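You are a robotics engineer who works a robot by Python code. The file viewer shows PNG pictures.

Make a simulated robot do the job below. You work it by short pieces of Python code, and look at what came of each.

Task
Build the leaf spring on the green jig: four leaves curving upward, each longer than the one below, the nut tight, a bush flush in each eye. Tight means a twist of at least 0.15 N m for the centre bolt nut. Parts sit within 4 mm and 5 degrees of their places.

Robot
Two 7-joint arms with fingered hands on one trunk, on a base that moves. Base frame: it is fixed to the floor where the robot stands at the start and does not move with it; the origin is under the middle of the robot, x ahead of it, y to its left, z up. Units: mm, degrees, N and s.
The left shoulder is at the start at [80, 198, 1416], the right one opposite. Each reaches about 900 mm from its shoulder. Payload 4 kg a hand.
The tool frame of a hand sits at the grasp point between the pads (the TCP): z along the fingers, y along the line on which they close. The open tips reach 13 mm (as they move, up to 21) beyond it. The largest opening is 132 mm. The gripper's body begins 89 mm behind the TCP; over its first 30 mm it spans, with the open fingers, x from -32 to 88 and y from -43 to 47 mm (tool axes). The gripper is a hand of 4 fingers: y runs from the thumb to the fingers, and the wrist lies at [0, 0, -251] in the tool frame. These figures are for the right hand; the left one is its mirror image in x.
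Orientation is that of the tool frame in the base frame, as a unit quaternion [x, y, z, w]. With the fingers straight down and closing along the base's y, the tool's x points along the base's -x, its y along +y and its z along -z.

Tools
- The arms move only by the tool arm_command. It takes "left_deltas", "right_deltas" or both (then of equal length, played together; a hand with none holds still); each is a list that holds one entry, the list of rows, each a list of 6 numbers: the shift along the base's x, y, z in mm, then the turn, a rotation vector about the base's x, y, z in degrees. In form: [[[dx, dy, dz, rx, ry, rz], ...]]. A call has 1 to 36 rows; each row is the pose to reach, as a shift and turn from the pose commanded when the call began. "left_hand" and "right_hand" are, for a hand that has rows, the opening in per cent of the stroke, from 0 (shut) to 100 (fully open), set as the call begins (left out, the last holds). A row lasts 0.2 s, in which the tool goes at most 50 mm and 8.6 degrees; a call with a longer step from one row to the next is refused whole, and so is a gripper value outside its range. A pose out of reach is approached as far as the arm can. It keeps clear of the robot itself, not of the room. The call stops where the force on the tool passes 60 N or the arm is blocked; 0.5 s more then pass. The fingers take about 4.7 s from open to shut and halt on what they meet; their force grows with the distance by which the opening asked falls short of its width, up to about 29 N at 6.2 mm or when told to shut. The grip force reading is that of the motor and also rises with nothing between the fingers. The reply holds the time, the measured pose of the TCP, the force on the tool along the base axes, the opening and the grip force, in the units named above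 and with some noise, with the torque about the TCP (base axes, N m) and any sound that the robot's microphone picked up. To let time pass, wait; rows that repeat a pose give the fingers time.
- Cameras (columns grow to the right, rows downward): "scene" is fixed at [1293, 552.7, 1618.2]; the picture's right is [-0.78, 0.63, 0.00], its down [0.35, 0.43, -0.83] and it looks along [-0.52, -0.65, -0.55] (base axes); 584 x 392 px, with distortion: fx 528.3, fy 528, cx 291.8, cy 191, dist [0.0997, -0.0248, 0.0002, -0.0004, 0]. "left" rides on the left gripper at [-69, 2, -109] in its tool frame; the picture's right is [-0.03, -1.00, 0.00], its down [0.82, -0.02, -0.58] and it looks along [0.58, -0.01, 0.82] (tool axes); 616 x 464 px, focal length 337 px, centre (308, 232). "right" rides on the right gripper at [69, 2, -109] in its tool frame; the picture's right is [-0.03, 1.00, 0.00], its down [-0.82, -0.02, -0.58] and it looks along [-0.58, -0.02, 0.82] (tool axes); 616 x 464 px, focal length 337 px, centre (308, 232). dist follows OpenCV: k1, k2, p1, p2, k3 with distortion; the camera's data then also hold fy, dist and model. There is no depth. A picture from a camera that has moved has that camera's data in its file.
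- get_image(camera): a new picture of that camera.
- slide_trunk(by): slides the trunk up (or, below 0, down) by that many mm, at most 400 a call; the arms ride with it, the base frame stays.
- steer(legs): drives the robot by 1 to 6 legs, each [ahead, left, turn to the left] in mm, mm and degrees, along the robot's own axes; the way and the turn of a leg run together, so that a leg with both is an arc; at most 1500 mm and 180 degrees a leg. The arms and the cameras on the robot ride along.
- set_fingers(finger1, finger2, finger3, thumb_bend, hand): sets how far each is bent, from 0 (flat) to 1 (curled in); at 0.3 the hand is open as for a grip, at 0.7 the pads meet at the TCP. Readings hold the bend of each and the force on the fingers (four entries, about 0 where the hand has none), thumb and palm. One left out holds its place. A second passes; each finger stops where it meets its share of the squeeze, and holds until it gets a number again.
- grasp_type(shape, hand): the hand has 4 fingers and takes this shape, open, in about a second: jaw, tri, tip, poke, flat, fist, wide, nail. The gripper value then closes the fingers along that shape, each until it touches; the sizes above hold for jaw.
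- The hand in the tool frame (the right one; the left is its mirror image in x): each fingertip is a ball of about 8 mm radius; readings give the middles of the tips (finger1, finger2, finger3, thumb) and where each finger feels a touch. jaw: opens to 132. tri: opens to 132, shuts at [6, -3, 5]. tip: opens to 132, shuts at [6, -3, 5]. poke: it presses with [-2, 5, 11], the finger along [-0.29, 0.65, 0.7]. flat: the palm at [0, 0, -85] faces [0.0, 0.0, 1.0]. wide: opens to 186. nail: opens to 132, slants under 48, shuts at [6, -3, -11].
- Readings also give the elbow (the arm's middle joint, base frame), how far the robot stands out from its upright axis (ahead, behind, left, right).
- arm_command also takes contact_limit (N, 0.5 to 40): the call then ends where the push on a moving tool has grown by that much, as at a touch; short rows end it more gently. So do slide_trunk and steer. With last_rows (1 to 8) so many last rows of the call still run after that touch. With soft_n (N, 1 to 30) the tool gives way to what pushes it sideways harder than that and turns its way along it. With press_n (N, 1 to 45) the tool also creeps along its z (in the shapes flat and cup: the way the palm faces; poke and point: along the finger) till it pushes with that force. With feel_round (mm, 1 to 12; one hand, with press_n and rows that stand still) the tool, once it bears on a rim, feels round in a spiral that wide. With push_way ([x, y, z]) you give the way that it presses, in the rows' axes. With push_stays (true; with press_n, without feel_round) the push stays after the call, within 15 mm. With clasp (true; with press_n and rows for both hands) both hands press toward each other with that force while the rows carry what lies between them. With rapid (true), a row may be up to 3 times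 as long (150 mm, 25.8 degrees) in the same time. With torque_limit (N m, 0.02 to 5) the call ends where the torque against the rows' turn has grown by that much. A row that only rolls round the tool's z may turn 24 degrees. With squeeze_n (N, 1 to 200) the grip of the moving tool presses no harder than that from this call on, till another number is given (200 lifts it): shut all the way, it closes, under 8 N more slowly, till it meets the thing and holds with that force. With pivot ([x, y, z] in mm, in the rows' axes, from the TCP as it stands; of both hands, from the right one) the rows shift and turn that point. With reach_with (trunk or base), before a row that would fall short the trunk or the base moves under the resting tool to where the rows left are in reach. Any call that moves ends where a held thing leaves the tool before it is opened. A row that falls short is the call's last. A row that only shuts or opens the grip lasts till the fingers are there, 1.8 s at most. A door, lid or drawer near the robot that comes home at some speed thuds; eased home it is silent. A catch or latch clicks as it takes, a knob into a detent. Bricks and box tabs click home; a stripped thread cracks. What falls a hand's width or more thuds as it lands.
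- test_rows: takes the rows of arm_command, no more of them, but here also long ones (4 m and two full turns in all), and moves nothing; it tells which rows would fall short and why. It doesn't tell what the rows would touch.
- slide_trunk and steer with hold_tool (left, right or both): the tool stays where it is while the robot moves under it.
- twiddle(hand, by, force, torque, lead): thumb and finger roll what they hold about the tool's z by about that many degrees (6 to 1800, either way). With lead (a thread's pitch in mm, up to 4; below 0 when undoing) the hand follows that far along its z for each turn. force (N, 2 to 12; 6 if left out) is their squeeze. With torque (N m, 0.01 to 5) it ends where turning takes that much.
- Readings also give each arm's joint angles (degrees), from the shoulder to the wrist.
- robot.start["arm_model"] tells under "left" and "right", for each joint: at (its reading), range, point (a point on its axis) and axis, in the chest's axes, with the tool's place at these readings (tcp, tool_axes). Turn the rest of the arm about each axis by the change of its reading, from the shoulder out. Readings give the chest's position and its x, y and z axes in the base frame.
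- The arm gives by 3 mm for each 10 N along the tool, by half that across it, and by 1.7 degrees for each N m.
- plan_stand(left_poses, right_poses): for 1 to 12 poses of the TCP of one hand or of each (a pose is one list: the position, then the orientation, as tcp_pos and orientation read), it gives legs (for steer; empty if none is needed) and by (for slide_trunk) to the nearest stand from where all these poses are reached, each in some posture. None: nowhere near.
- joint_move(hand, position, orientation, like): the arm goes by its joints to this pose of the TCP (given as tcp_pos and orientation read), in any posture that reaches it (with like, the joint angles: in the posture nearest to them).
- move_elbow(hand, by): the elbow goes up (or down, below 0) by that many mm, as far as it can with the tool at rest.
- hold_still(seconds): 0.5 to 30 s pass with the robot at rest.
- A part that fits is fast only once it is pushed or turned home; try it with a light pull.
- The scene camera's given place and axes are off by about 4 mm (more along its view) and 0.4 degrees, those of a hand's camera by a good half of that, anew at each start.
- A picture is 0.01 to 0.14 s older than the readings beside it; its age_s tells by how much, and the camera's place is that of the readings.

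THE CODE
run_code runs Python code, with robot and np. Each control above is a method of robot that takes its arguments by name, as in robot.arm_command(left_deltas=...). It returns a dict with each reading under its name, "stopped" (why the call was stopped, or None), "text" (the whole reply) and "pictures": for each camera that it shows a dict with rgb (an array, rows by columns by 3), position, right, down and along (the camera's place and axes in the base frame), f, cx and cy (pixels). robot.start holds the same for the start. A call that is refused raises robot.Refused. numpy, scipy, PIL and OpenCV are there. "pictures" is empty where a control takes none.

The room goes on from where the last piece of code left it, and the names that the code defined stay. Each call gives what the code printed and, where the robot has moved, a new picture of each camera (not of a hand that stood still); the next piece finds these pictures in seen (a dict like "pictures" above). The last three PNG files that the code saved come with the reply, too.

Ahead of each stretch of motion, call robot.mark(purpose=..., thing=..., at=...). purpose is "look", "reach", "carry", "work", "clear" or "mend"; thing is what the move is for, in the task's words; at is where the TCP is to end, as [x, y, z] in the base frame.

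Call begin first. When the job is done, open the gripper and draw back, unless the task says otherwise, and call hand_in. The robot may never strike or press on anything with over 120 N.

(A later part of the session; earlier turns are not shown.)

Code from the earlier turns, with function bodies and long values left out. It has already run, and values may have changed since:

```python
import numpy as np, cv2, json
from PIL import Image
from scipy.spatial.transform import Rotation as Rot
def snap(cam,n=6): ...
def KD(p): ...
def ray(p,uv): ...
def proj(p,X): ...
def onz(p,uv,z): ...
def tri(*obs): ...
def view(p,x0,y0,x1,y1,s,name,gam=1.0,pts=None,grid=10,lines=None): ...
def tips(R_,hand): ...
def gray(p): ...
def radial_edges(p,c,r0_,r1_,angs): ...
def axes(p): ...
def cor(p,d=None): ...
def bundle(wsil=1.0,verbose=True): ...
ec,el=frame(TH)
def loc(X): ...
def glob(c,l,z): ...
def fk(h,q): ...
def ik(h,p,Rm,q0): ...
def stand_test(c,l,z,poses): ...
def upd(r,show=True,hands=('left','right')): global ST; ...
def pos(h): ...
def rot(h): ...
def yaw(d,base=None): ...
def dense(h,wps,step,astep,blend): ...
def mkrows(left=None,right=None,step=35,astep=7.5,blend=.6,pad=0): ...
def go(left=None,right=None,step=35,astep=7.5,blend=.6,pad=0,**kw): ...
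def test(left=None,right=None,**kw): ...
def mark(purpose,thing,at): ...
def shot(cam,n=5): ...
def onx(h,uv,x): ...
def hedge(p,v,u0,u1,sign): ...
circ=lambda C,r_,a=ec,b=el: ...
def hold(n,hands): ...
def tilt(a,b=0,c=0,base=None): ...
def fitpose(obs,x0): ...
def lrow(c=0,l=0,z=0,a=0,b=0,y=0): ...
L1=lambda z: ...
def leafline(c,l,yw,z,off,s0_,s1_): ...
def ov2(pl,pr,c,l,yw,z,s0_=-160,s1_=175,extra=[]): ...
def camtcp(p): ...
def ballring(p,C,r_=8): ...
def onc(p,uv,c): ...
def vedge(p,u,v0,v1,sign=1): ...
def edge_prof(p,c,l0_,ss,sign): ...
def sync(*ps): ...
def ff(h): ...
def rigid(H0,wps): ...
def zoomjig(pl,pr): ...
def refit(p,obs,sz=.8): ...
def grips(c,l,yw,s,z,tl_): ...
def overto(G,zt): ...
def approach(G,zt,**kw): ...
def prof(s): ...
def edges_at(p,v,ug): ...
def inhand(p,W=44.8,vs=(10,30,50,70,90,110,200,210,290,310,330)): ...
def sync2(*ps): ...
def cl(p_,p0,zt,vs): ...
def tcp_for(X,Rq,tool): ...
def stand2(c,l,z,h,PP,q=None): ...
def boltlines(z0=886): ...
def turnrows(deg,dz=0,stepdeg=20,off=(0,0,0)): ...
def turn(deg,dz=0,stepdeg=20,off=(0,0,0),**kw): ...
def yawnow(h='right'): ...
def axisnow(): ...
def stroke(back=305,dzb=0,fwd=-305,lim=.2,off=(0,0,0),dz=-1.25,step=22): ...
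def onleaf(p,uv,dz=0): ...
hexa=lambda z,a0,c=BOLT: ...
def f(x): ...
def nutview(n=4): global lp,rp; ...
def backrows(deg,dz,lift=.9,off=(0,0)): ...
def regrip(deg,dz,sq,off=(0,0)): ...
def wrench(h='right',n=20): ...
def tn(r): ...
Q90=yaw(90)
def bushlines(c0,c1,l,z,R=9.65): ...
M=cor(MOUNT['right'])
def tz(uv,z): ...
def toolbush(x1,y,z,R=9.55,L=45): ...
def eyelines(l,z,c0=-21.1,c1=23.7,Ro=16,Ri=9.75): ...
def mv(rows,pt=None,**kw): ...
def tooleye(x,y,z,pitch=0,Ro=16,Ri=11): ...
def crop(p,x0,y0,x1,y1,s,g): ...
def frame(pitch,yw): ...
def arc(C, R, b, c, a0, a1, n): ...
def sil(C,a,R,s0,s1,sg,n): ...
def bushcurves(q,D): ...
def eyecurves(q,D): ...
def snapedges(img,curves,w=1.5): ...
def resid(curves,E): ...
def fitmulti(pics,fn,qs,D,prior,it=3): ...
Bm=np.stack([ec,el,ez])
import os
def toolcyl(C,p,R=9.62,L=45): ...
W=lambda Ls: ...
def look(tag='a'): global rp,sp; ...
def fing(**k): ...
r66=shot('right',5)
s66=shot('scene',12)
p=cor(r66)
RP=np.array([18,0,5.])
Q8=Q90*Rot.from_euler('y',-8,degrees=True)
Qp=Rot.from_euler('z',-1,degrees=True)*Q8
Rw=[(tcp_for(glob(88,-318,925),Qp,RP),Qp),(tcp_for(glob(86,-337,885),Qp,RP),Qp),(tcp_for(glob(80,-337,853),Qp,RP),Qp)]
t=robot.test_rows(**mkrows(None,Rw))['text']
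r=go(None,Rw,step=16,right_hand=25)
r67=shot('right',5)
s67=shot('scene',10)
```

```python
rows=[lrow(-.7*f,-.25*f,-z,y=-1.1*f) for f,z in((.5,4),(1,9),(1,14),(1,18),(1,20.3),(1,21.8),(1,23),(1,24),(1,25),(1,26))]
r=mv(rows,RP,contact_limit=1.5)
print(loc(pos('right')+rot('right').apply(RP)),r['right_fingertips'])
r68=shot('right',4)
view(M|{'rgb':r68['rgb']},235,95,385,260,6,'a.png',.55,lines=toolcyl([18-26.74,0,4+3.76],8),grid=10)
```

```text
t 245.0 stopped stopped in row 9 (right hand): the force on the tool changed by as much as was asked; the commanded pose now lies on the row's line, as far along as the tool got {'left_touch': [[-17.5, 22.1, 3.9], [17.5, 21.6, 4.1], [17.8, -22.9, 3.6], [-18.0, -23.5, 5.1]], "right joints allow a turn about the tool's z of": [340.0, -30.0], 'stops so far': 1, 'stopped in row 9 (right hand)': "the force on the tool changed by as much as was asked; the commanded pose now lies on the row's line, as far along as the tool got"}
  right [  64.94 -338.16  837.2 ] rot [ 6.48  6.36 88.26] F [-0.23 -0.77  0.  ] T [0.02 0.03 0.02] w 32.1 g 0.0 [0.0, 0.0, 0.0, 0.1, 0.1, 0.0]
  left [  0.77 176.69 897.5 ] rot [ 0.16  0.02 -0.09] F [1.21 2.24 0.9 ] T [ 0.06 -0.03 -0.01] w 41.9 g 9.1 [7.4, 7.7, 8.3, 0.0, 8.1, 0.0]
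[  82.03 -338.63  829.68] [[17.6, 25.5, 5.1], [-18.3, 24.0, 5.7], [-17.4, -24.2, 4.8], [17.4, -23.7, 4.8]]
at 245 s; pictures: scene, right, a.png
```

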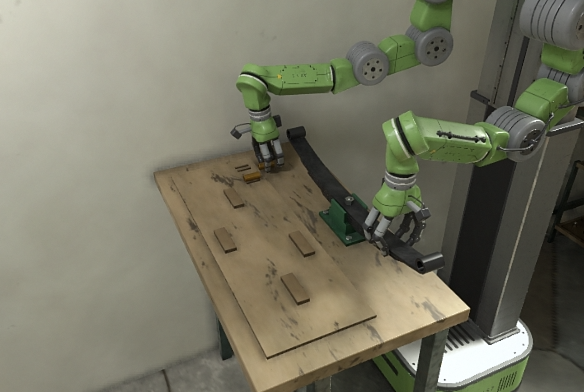

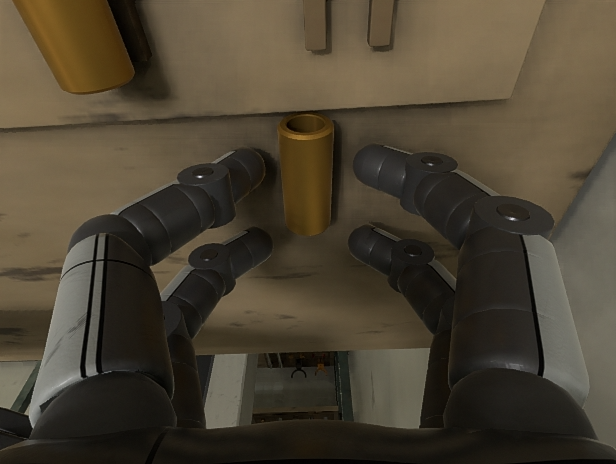

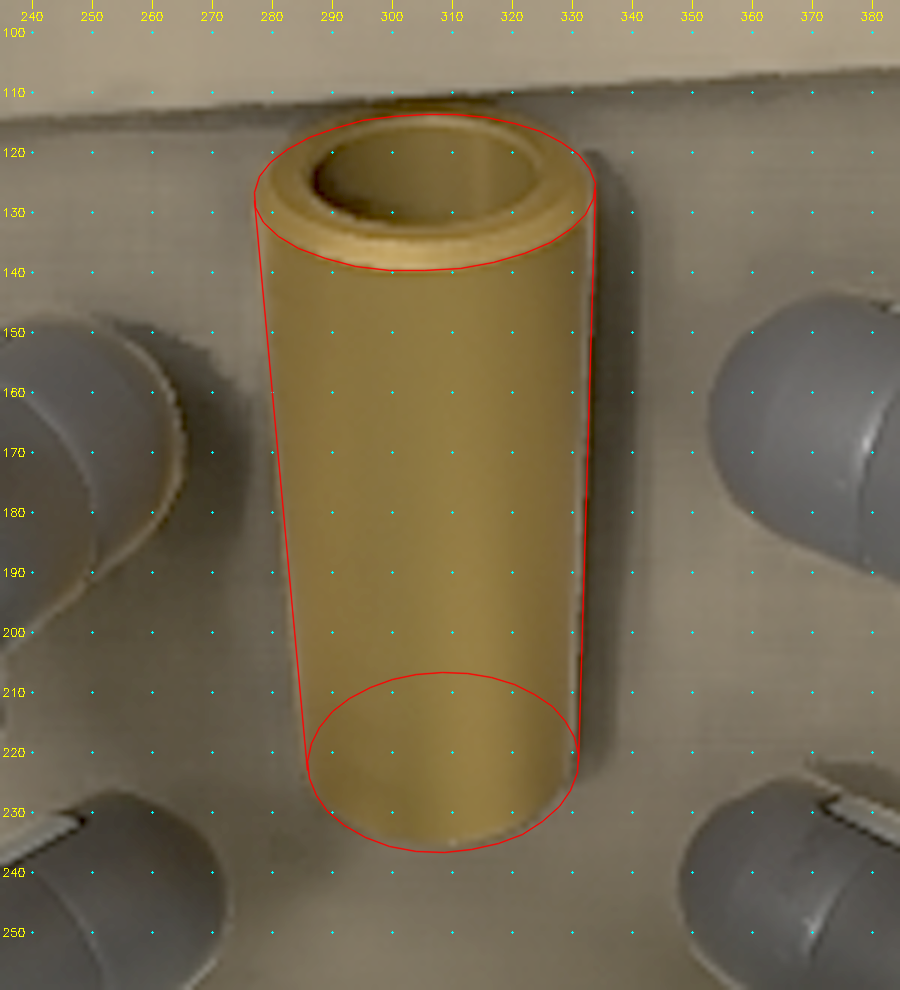

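```python
r=upd(robot.arm_command(**hold(3,['right']),right_hand=0,squeeze_n=200),hands=['right']);print(r['right_fingertips'])
def bv(name='a.png',n=3,lines=None):
    p=shot('right',n);view(M|{'rgb':p['rgb']},235,95,385,260,6,name,.55,lines=toolcyl([18-26.5,0,4+3.76],8) if lines is None else lines,grid=10);return p
r69=bv()
```

```text
t 247.2 stopped None {'left_mean force': [1.76, 1.69, 0.18], 'left_touch': [[-18.1, 22.0, 3.5], [18.4, 22.1, 5.2], [17.5, -23.2, 4.1], [-18.2, -22.8, 4.8]], 'right_mean force': [-0.12, 0.13, 0.3], 'right_touch': [[17.4, 10.8, 3.7], None, None, [17.9, -8.0, 5.3]], "right joints allow a turn about the tool's z of": [340.0, -30.0], 'stops so far': 1}
  right [  63.03 -337.48  837.5 ] rot [ 6.38  6.44 88.26] F [-1.01  0.38 -0.7 ] T [ 0.   -0.02 -0.01] w 10.1 g 28.9 [26.1, 0.0, 0.0, 0.1, 26.1, 0.0]
[[18.2, 15.0, 3.1], [-17.6, 5.0, 4.0], [-17.3, -4.1, 3.9], [17.5, -13.0, 3.6]]
at 247 s; pictures: scene, right, a.png
```

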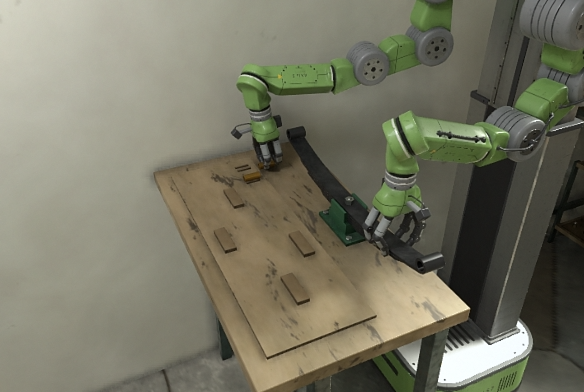

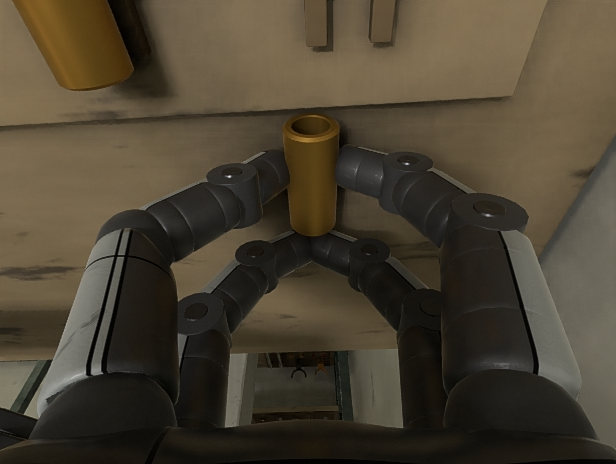

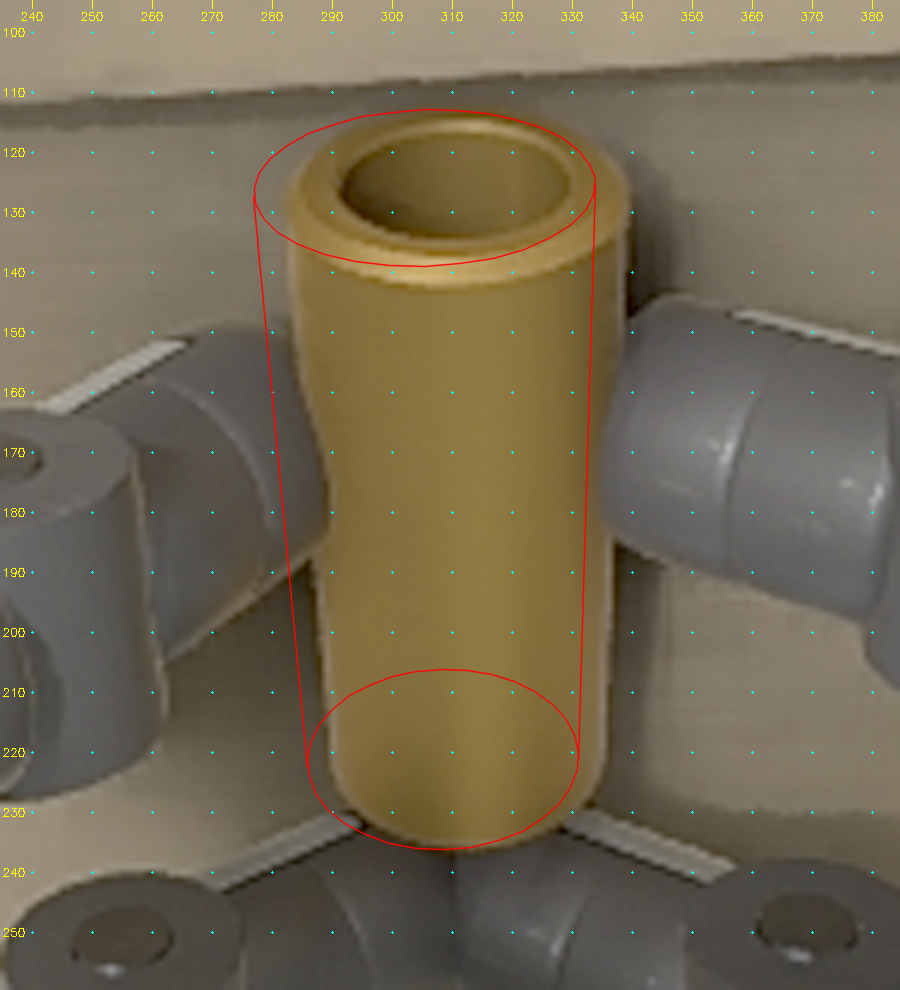

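```python
r=fing(finger2=.51,finger3=.51)
r70=bv()
```

```text
248.3 F [ 0.28  0.11 -0.03] [26.1, 0.0, 0.0, 0.1, 26.2, 0.0] [[18.2, 15.0, 3.1], [-18.1, 28.2, 6.0], [-18.6, -26.0, 5.8], [17.5, -13.0, 3.6]] [[18.2, 11.4, 5.1], None, None, [17.8, -8.3, 3.1]] [0.66, 0.57, 0.58, 0.66] [  63.03 -337.48  837.6 ]
at 248 s; pictures: scene, a.png
```

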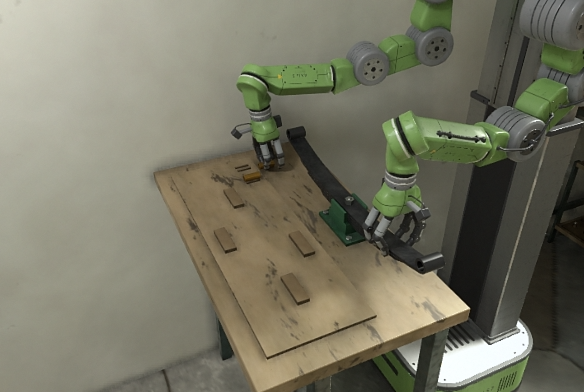

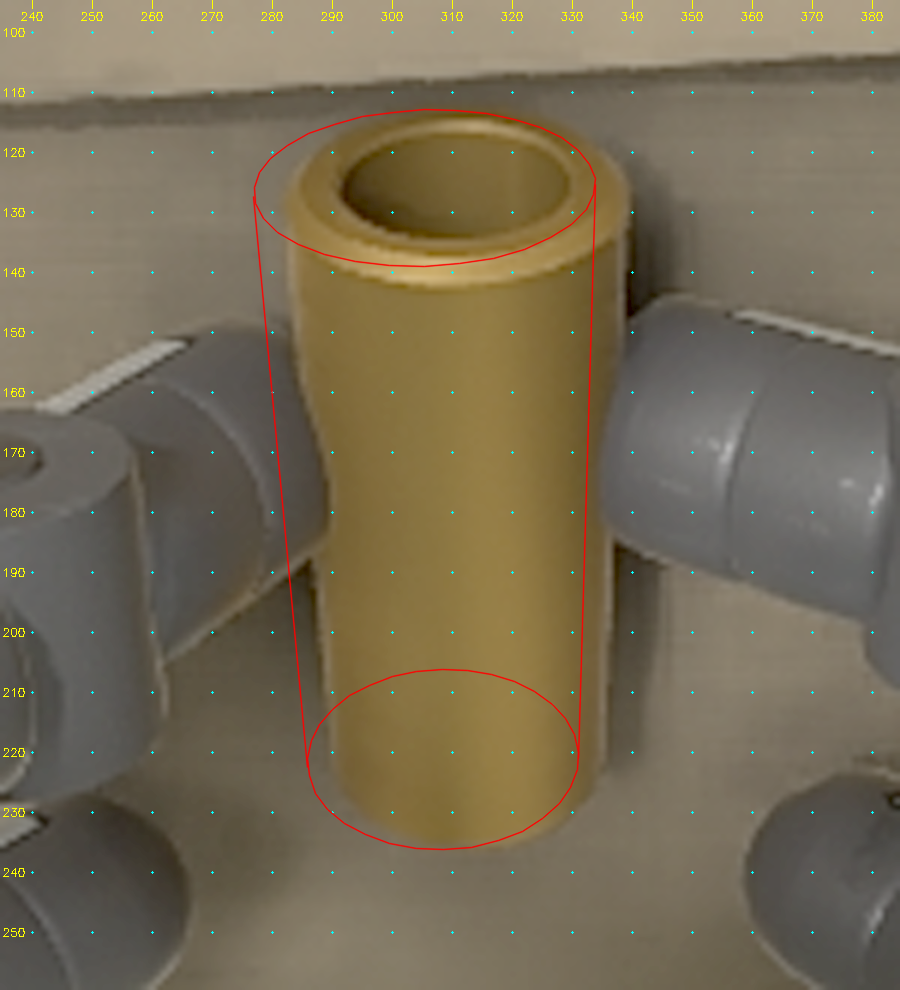

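```python
NE=np.array([-8.5,1.8,7.7]);sync2(r70)
Qb=Q90*Rot.from_euler('y',-10.3,degrees=True)
P0=pos('right')
Rw=[(P0+[0,0,12]+2*ec,rot('right')),(tcp_for(glob(60,-325,895),Qb,NE),Qb),(tcp_for(glob(55,-299,934),Qb,NE),Qb),(tcp_for(glob(46,-295.5,936.5),Qb,NE),Qb)]
mark('carry','bush',tcp_for(glob(6,-295.5,936.5),Qb,NE))
r=go(None,Rw,step=20);print(r['right_fingertips'])
r71=shot('right',6);s71=shot('scene',10);sync2(r71);print(loc(pos('right')+rot('right').apply(NE)))
view(cor(r71),255,100,370,335,5,'a.png',.5,lines=eyelines(-295.5,936.5,-21,24,15.75,11),grid=10)
view(M|{'rgb':r71['rgb']},255,100,370,335,5,'b.png',.5,lines=toolcyl(NE,10.3),grid=10)
```

```text
sync right [  62.83 -337.23  837.26] [ 6.53  6.36 88.04]
t 250.4 stopped None {'left_touch': [[-17.8, 22.0, 4.1], [18.4, 22.0, 5.5], [18.5, -22.8, 4.2], [-18.5, -22.7, 5.1]], 'right_touch': [[17.8, 11.0, 4.1], None, None, [17.9, -7.1, 4.1]], "right joints allow a turn about the tool's z of": [340.0, -20.0], 'stops so far': 1}
  right [  56.85 -293.41  942.7 ] rot [ 7.69  7.89 89.55] F [-0.12  0.07 -0.3 ] T [ 0.02 -0.01 -0.02] w 13.1 g 26.0 [26.1, 0.0, 0.0, 0.0, 26.2, 0.0]
[[18.2, 15.0, 3.1], [-18.3, 30.4, 6.3], [-17.9, -27.8, 5.9], [17.5, -13.0, 3.6]]
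sync right [  56.75 -293.34  942.27] [ 7.76  7.94 89.59]
[  47.04 -295.13  936.16]
at 250 s; pictures: scene, right, a.png, b.png
```

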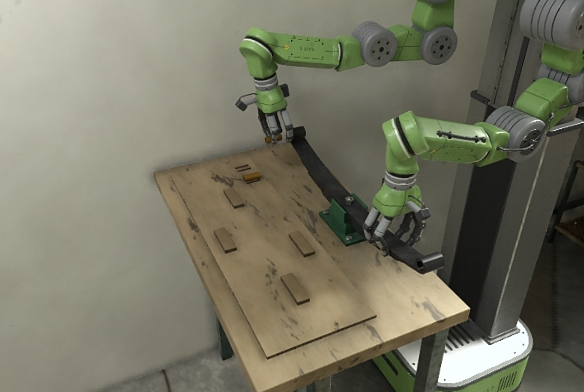

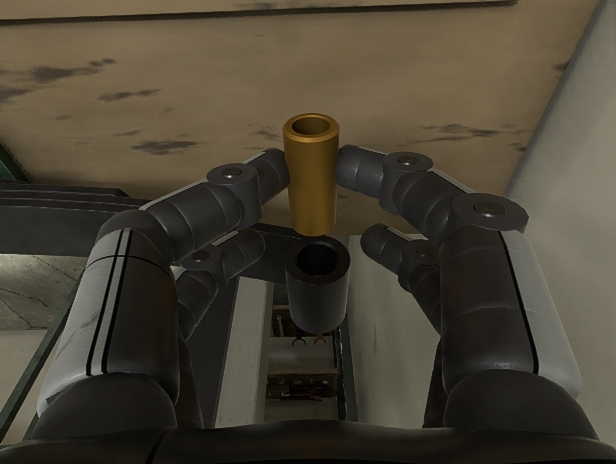

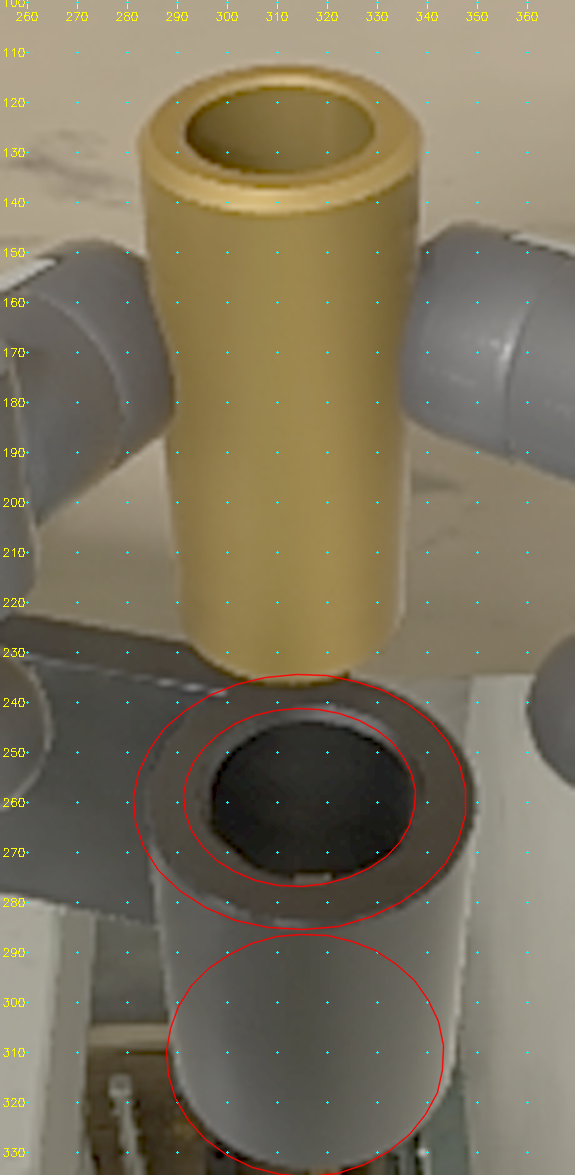

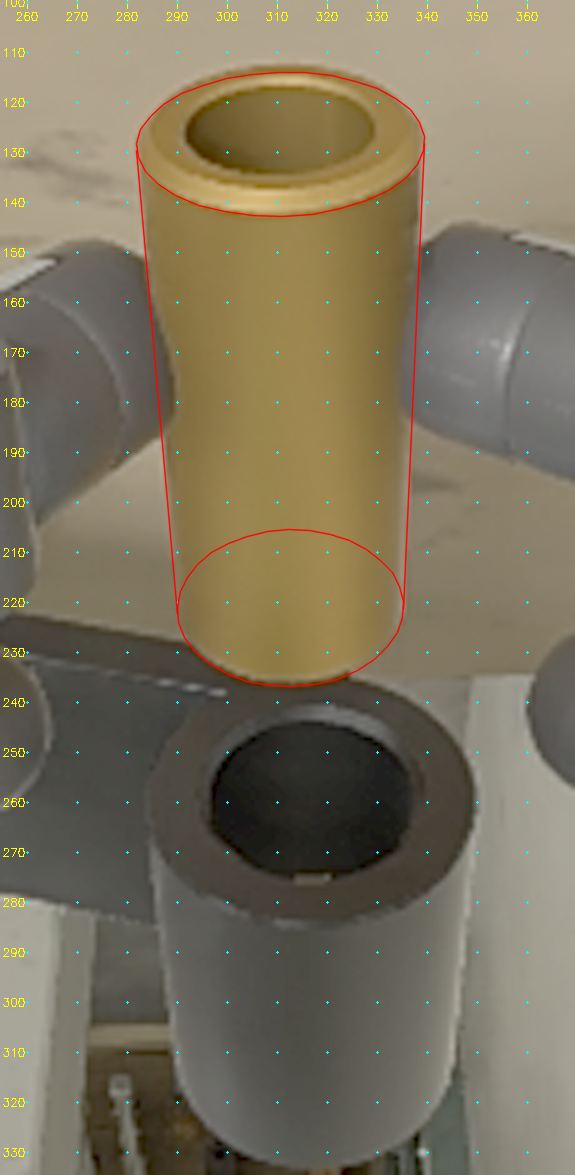

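```python
r=mv([lrow(-c,-1.7*g,1.6*g) for c,g in((3,.6),(9,1),(14,1),(17.5,1),(19,1),(19,1))],NE,contact_limit=3)
def eyeT(uv,w,OD=31.3):
    o,d=ray(M,uv);d=d/(d@M['along']);return o+d*(M['f']*OD/w+.4)
def nose(name='a.png',n=5,box=(268,180,358,280),lines=None):
    p=shot('right',n);view(M|{'rgb':p['rgb']},*box,10,name,.42,grid=5,lines=lines);return p
a_,b_,c_=frame(10.1,0)
r72=nose();view(M|{'rgb':r72['rgb']},255,100,370,320,5,'b.png',.45,lines=toolcyl(NE,10.3,9.5)+tooleye(*(NE-4.2*a_),10.1,15.65,10.8))
```

```text
t 251.8 stopped None {'left_touch': [[-18.0, 21.7, 4.5], [18.5, 23.2, 5.3], [18.6, -23.2, 4.0], [-17.4, -23.3, 4.5]], 'right_touch': [[17.9, 10.8, 4.5], None, None, [18.2, -8.3, 3.7]], "right joints allow a turn about the tool's z of": [340.0, -10.0], 'stops so far': 1}
  right [  37.19 -294.6   945.5 ] rot [ 7.69  7.89 89.55] F [-0.47  1.12 -0.4 ] T [-0.01 -0.   -0.02] w 13.1 g 26.2 [26.1, 0.0, 0.0, 0.0, 26.1, 0.1]
  left [  0.68 176.67 897.6 ] rot [ 0.09 -0.07 -0.09] F [1.19 2.34 0.9 ] T [ 0.06 -0.04  0.03] w 41.9 g 10.0 [7.3, 7.5, 8.4, 0.0, 8.1, 0.1]
at 252 s; pictures: scene, right, a.png, b.png
```

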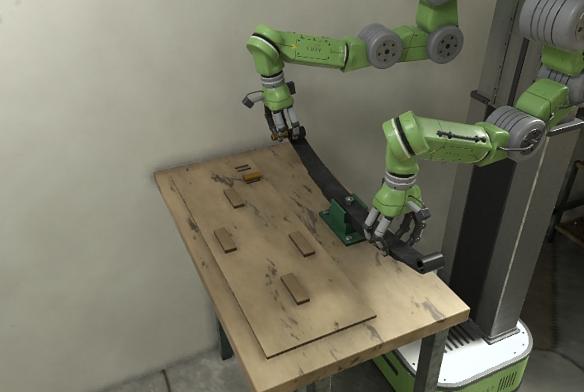

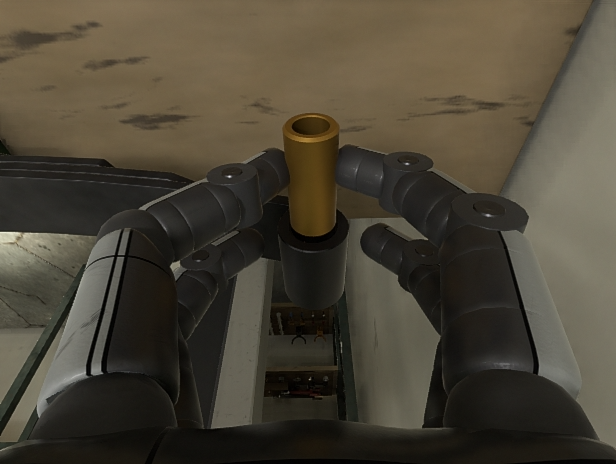

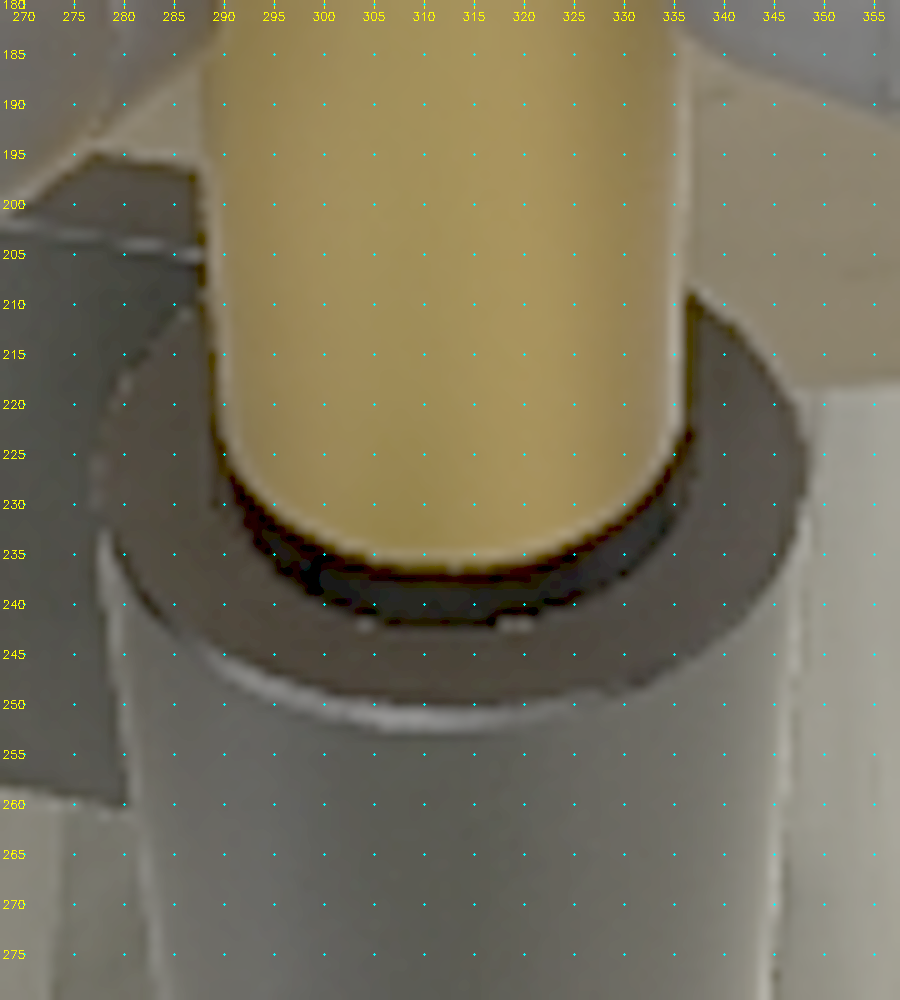

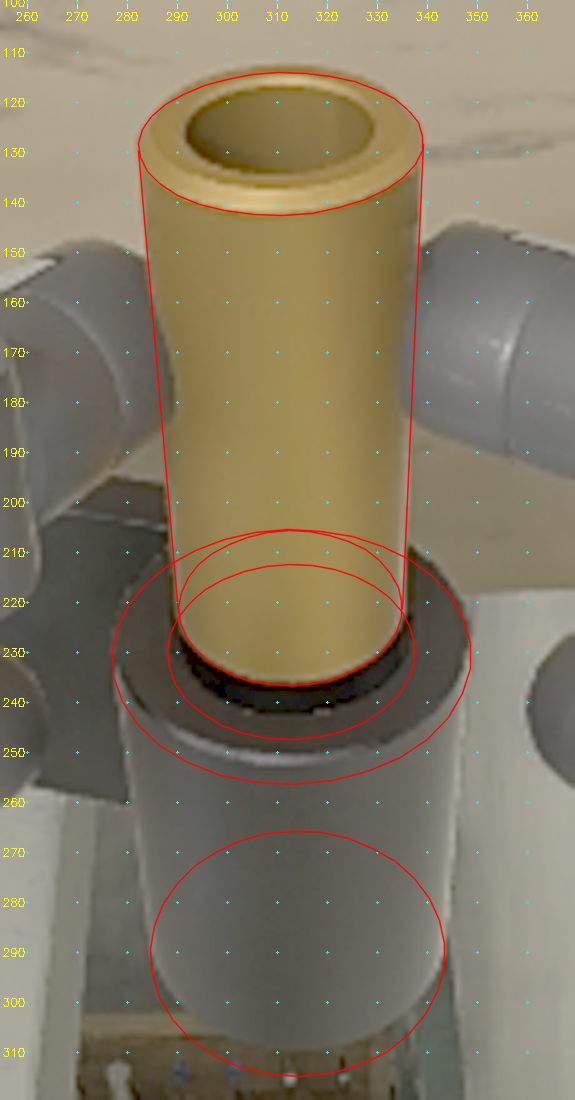

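```python
rows=[lrow(-.4,0,-1.3),lrow(-1,0,-1.9)]+[lrow(-c,0,-1.9) for c in(1.7,2.5,3.3,4.1,5,6,7.2,9,11.5,14.5,17.5,20)]
r=mv(rows,NE,contact_limit=2.5)
r73=nose(box=(268,150,358,260));view(M|{'rgb':r73['rgb']},255,100,370,320,5,'b.png',.45,lines=toolcyl(NE,10.3,9.5)+tooleye(*(NE),10.1,15.65,10.8))
```

```text
t 254.9 stopped None {'left_touch': [[-17.7, 22.0, 4.4], [19.1, 21.9, 4.8], [17.8, -23.4, 5.1], [-18.7, -22.5, 4.2]], 'right_touch': [[17.8, 10.4, 4.3], None, None, [17.5, -7.6, 4.6]], "right joints allow a turn about the tool's z of": [340.0, -10.0], 'stops so far': 1}
  right [  17.49 -294.36  943.5 ] rot [ 7.87  7.91 89.54] F [-0.16  1.09 -1.  ] T [0.02 0.   0.05] w 13.1 g 26.1 [25.6, 0.0, 0.0, 0.0, 26.6, 0.1]
  left [  0.7  176.57 897.6 ] rot [ 0.    0.   -0.16] F [1.71 1.02 0.1 ] T [-0.01 -0.03  0.02] w 42.1 g 10.1 [7.7, 6.8, 8.0, 0.0, 8.0, 0.0]
at 255 s; pictures: scene, right, a.png, b.png
```

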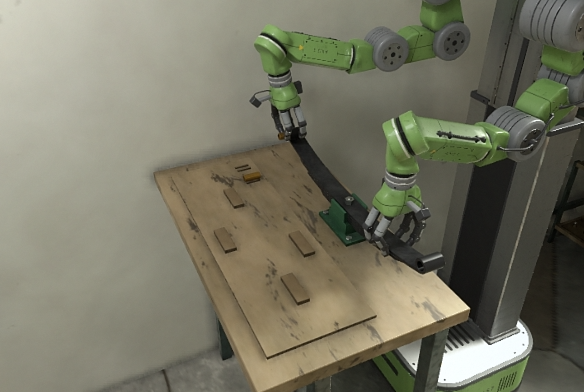

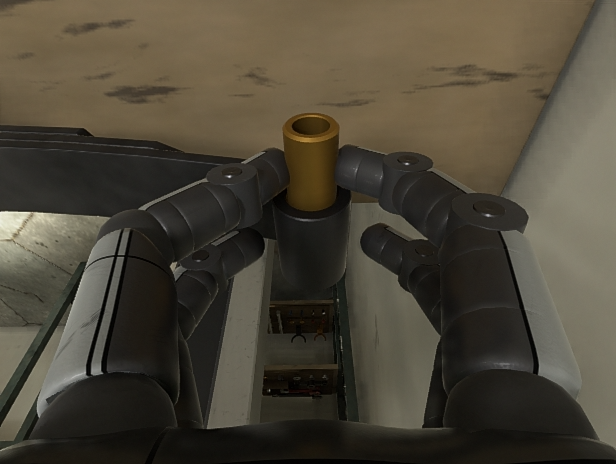

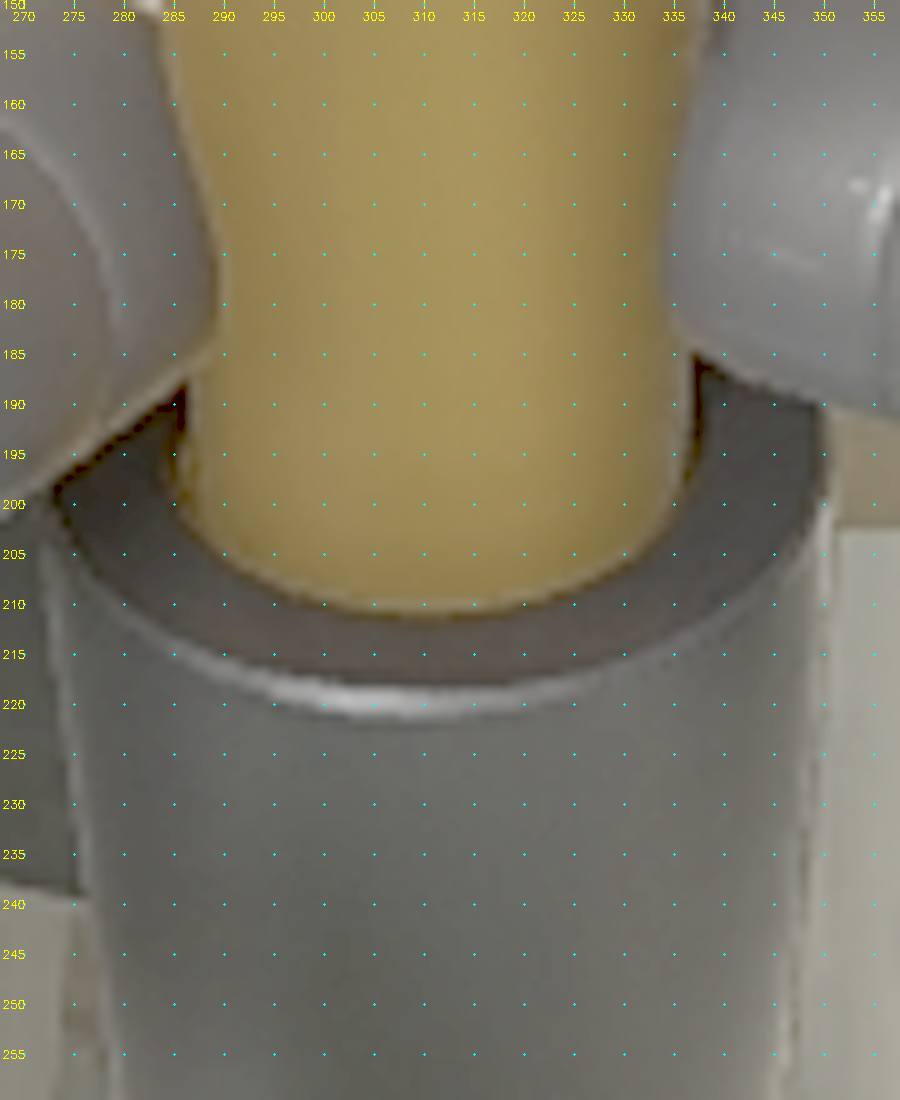

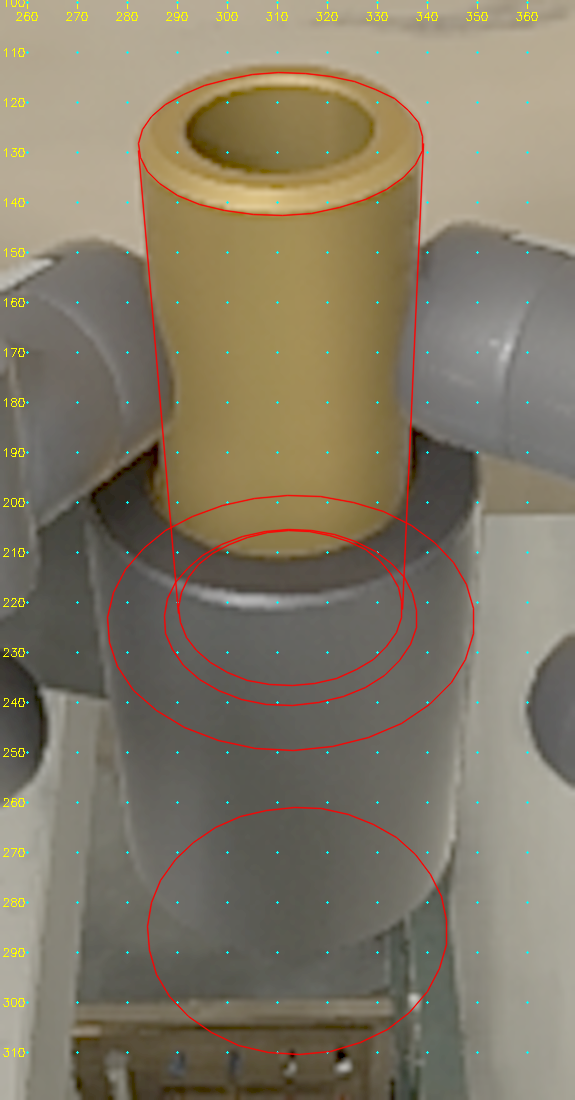

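```python
mark('work','bush',pos('right')-2*ec)
r=fing(finger1=.615,thumb_bend=.63)
r74=bv('a.png',2)
r=mv([lrow(c,-1.5*g,2*g) for c,g in((4,.2),(14,.6),(25,1),(30,1))])
r=fing(finger1=.703,thumb_bend=.703)
r75=shot('right',4);view(M|{'rgb':r75['rgb']},245,130,375,340,5,'b.png',.45)
```

```text
256.1 F [0.03 0.1  0.02] [0.1, 0.1, 0.0, 0.1, 0.0, 0.0] [[17.7, 22.0, 5.2], [-18.4, 37.6, 4.5], [-18.1, -39.0, 4.7], [18.4, -18.6, 4.4]] None [0.61, 0.51, 0.51, 0.64] [  17.22 -294.94  943.1 ]
t 257.3 stopped None {'left_touch': [[-19.1, 22.2, 3.7], [17.8, 22.2, 5.0], [17.4, -23.5, 5.1], [-19.0, -23.3, 4.1]], "right joints allow a turn about the tool's z of": [340.0, -10.0], 'stops so far': 1}
  right [  47.13 -294.91  944.  ] rot [ 8.02  8.11 89.53] F [ 0.36 -0.22 -1.1 ] T [-0.01 -0.03  0.  ] w 27.8 g 0.0 [0.0, 0.0, 0.0, 0.1, 0.1, 0.0]
  left [  0.6  176.55 897.6 ] rot [ 0.09 -0.07 -0.16] F [2.08 1.21 0.7 ] T [-0.04  0.   -0.01] w 42.1 g 9.6 [7.7, 6.8, 7.9, 0.0, 7.9, 0.0]
258.3 F [ 0.07 -0.1   0.29] [0.0, 0.0, 0.1, 0.0, 0.0, 0.0] [[18.2, 8.0, 4.9], [-18.4, 37.6, 4.5], [-18.1, -39.0, 4.7], [17.6, -9.0, 5.2]] None [0.7, 0.51, 0.51, 0.7] [  46.93 -294.95  943.9 ]
at 258 s; pictures: scene, right, a.png, b.png
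```

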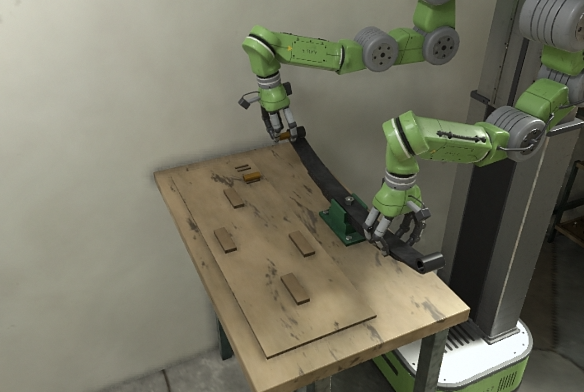

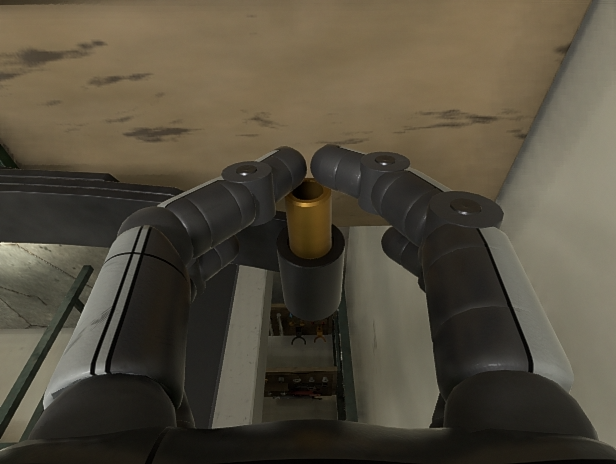

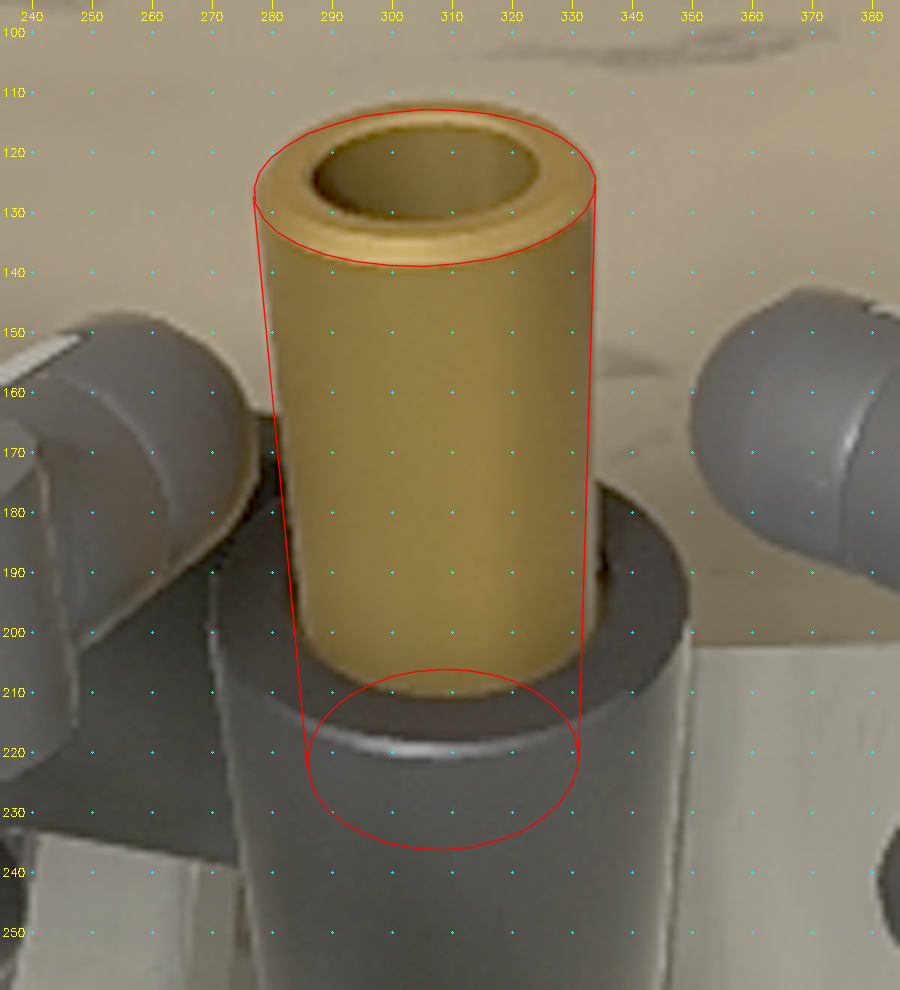

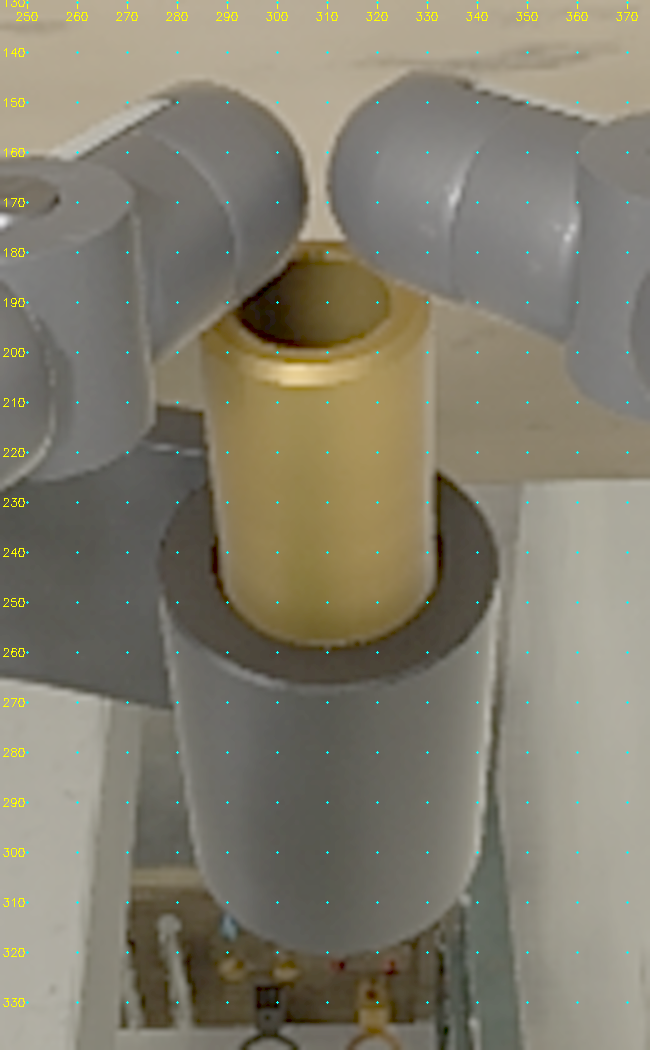

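```python
rows=[lrow(-c,-.2,.2) for c in(2,5,9.5,14,18.5,22.5,25.5,27.5,29,30.3,31.5,32.5,33.5,34.5)]
r=mv(rows,contact_limit=5)
print([l for l in r['text'].splitlines() if not l.startswith(('left','right'))][5:])
r76=shot('right',5);view(M|{'rgb':r76['rgb']},245,120,375,310,5,'b.png',.45)
```

```text
t 261.5 stopped None {'left_touch': [[-18.2, 22.2, 4.9], [17.9, 22.1, 5.5], [17.8, -23.4, 5.4], [-17.9, -22.8, 4.6]], 'right_touch': [[11.0, 8.7, 6.5], None, None, None], "right joints allow a turn about the tool's z of": [340.0, 0.0], 'stops so far': 1}
  right [  11.86 -297.04  946.4 ] rot [ 7.69  7.89 89.55] F [0.51 0.02 0.2 ] T [ 0.01 -0.01 -0.02] w 1.5 g 0.7 [0.4, 0.1, 0.0, 0.0, 0.1, 0.0]
  left [  0.77 176.69 897.6 ] rot [ 0.09 -0.07 -0.09] F [ 0.96  1.57 -0.4 ] T [-0.02 -0.03  0.01] w 42.5 g 10.0 [7.6, 7.4, 8.1, 0.1, 8.0, 0.1]
['chest axes: [[0.9739, -0.2271, -0.002], [0.2271, 0.9739, -0.0003], [0.002, -0.0002, 1.0]]', 'stops so far: 1']
at 262 s; pictures: scene, right, b.png
```

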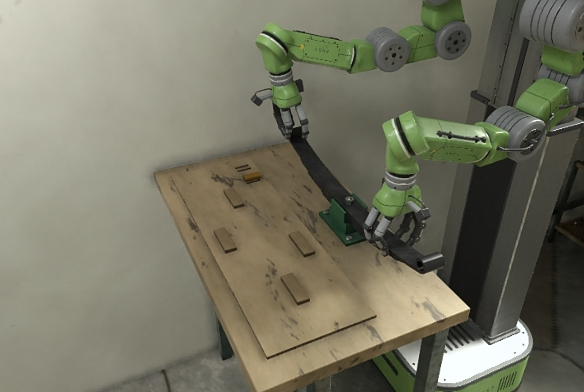

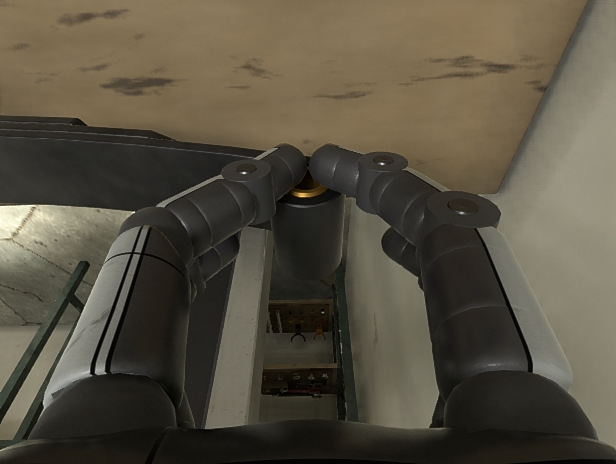

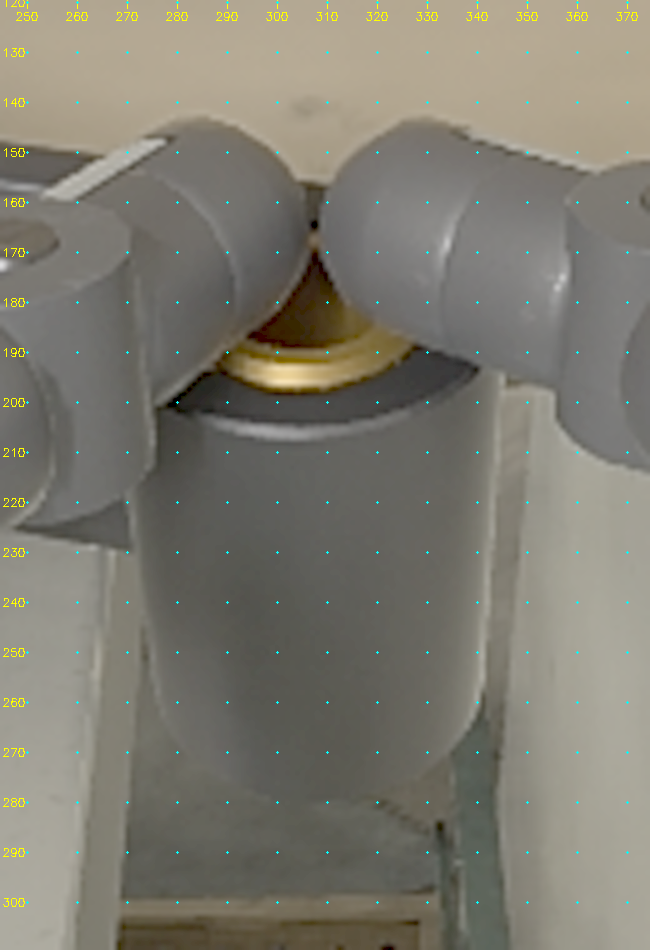

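```python
r=mv([lrow(-c) for c in(.7,1.4,2.1,2.8,3.5,4.2)],contact_limit=4)
print([l for l in r['text'].splitlines() if not l.startswith(('left','right'))][6:])
r77=shot('right',5)
A=np.hstack([crop(p,270,150,348,220,10,.45) for p in(r76,r77)]);Image.fromarray(A).save('a.png');os.remove('t.png')
```

```text
t 263.2 stopped stopped in row 6 (right hand): the force on the tool changed by as much as was asked; the commanded pose now lies on the row's line, as far along as the tool got {'left_touch': [[-18.1, 22.4, 3.9], [17.9, 21.9, 4.1], [17.7, -23.2, 5.2], [-18.0, -22.4, 3.8]], 'right_touch': [[11.9, 11.0, 7.3], None, None, [10.9, -9.8, 5.2]], "right joints allow a turn about the tool's z of": [340.0, 0.0], 'stops so far': 1, 'stopped in row 6 (right hand)': "the force on the tool changed by as much as was asked; the commanded pose now lies on the row's line, as far along as the tool got"}
  right [  10.42 -297.9   944.9 ] rot [ 7.77  7.99 89.54] F [2.83 1.08 0.5 ] T [-0.02 -0.03  0.04] w 4.0 g 1.3 [2.1, 0.0, 0.1, 0.1, 0.4, 0.0]
  left [  1.19 176.68 897.6 ] rot [ 0.09 -0.07 -0.09] F [1.26 1.64 0.2 ] T [-0.02 -0.03  0.01] w 42.8 g 10.3 [7.7, 7.6, 8.3, 0.0, 8.2, 0.1]
['stops so far: 1', "stopped in row 6 (right hand): the force on the tool changed by as much as was asked; the commanded pose now lies on the row's line, as far along as the tool got"]
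at 263 s; pictures: scene, a.png
```

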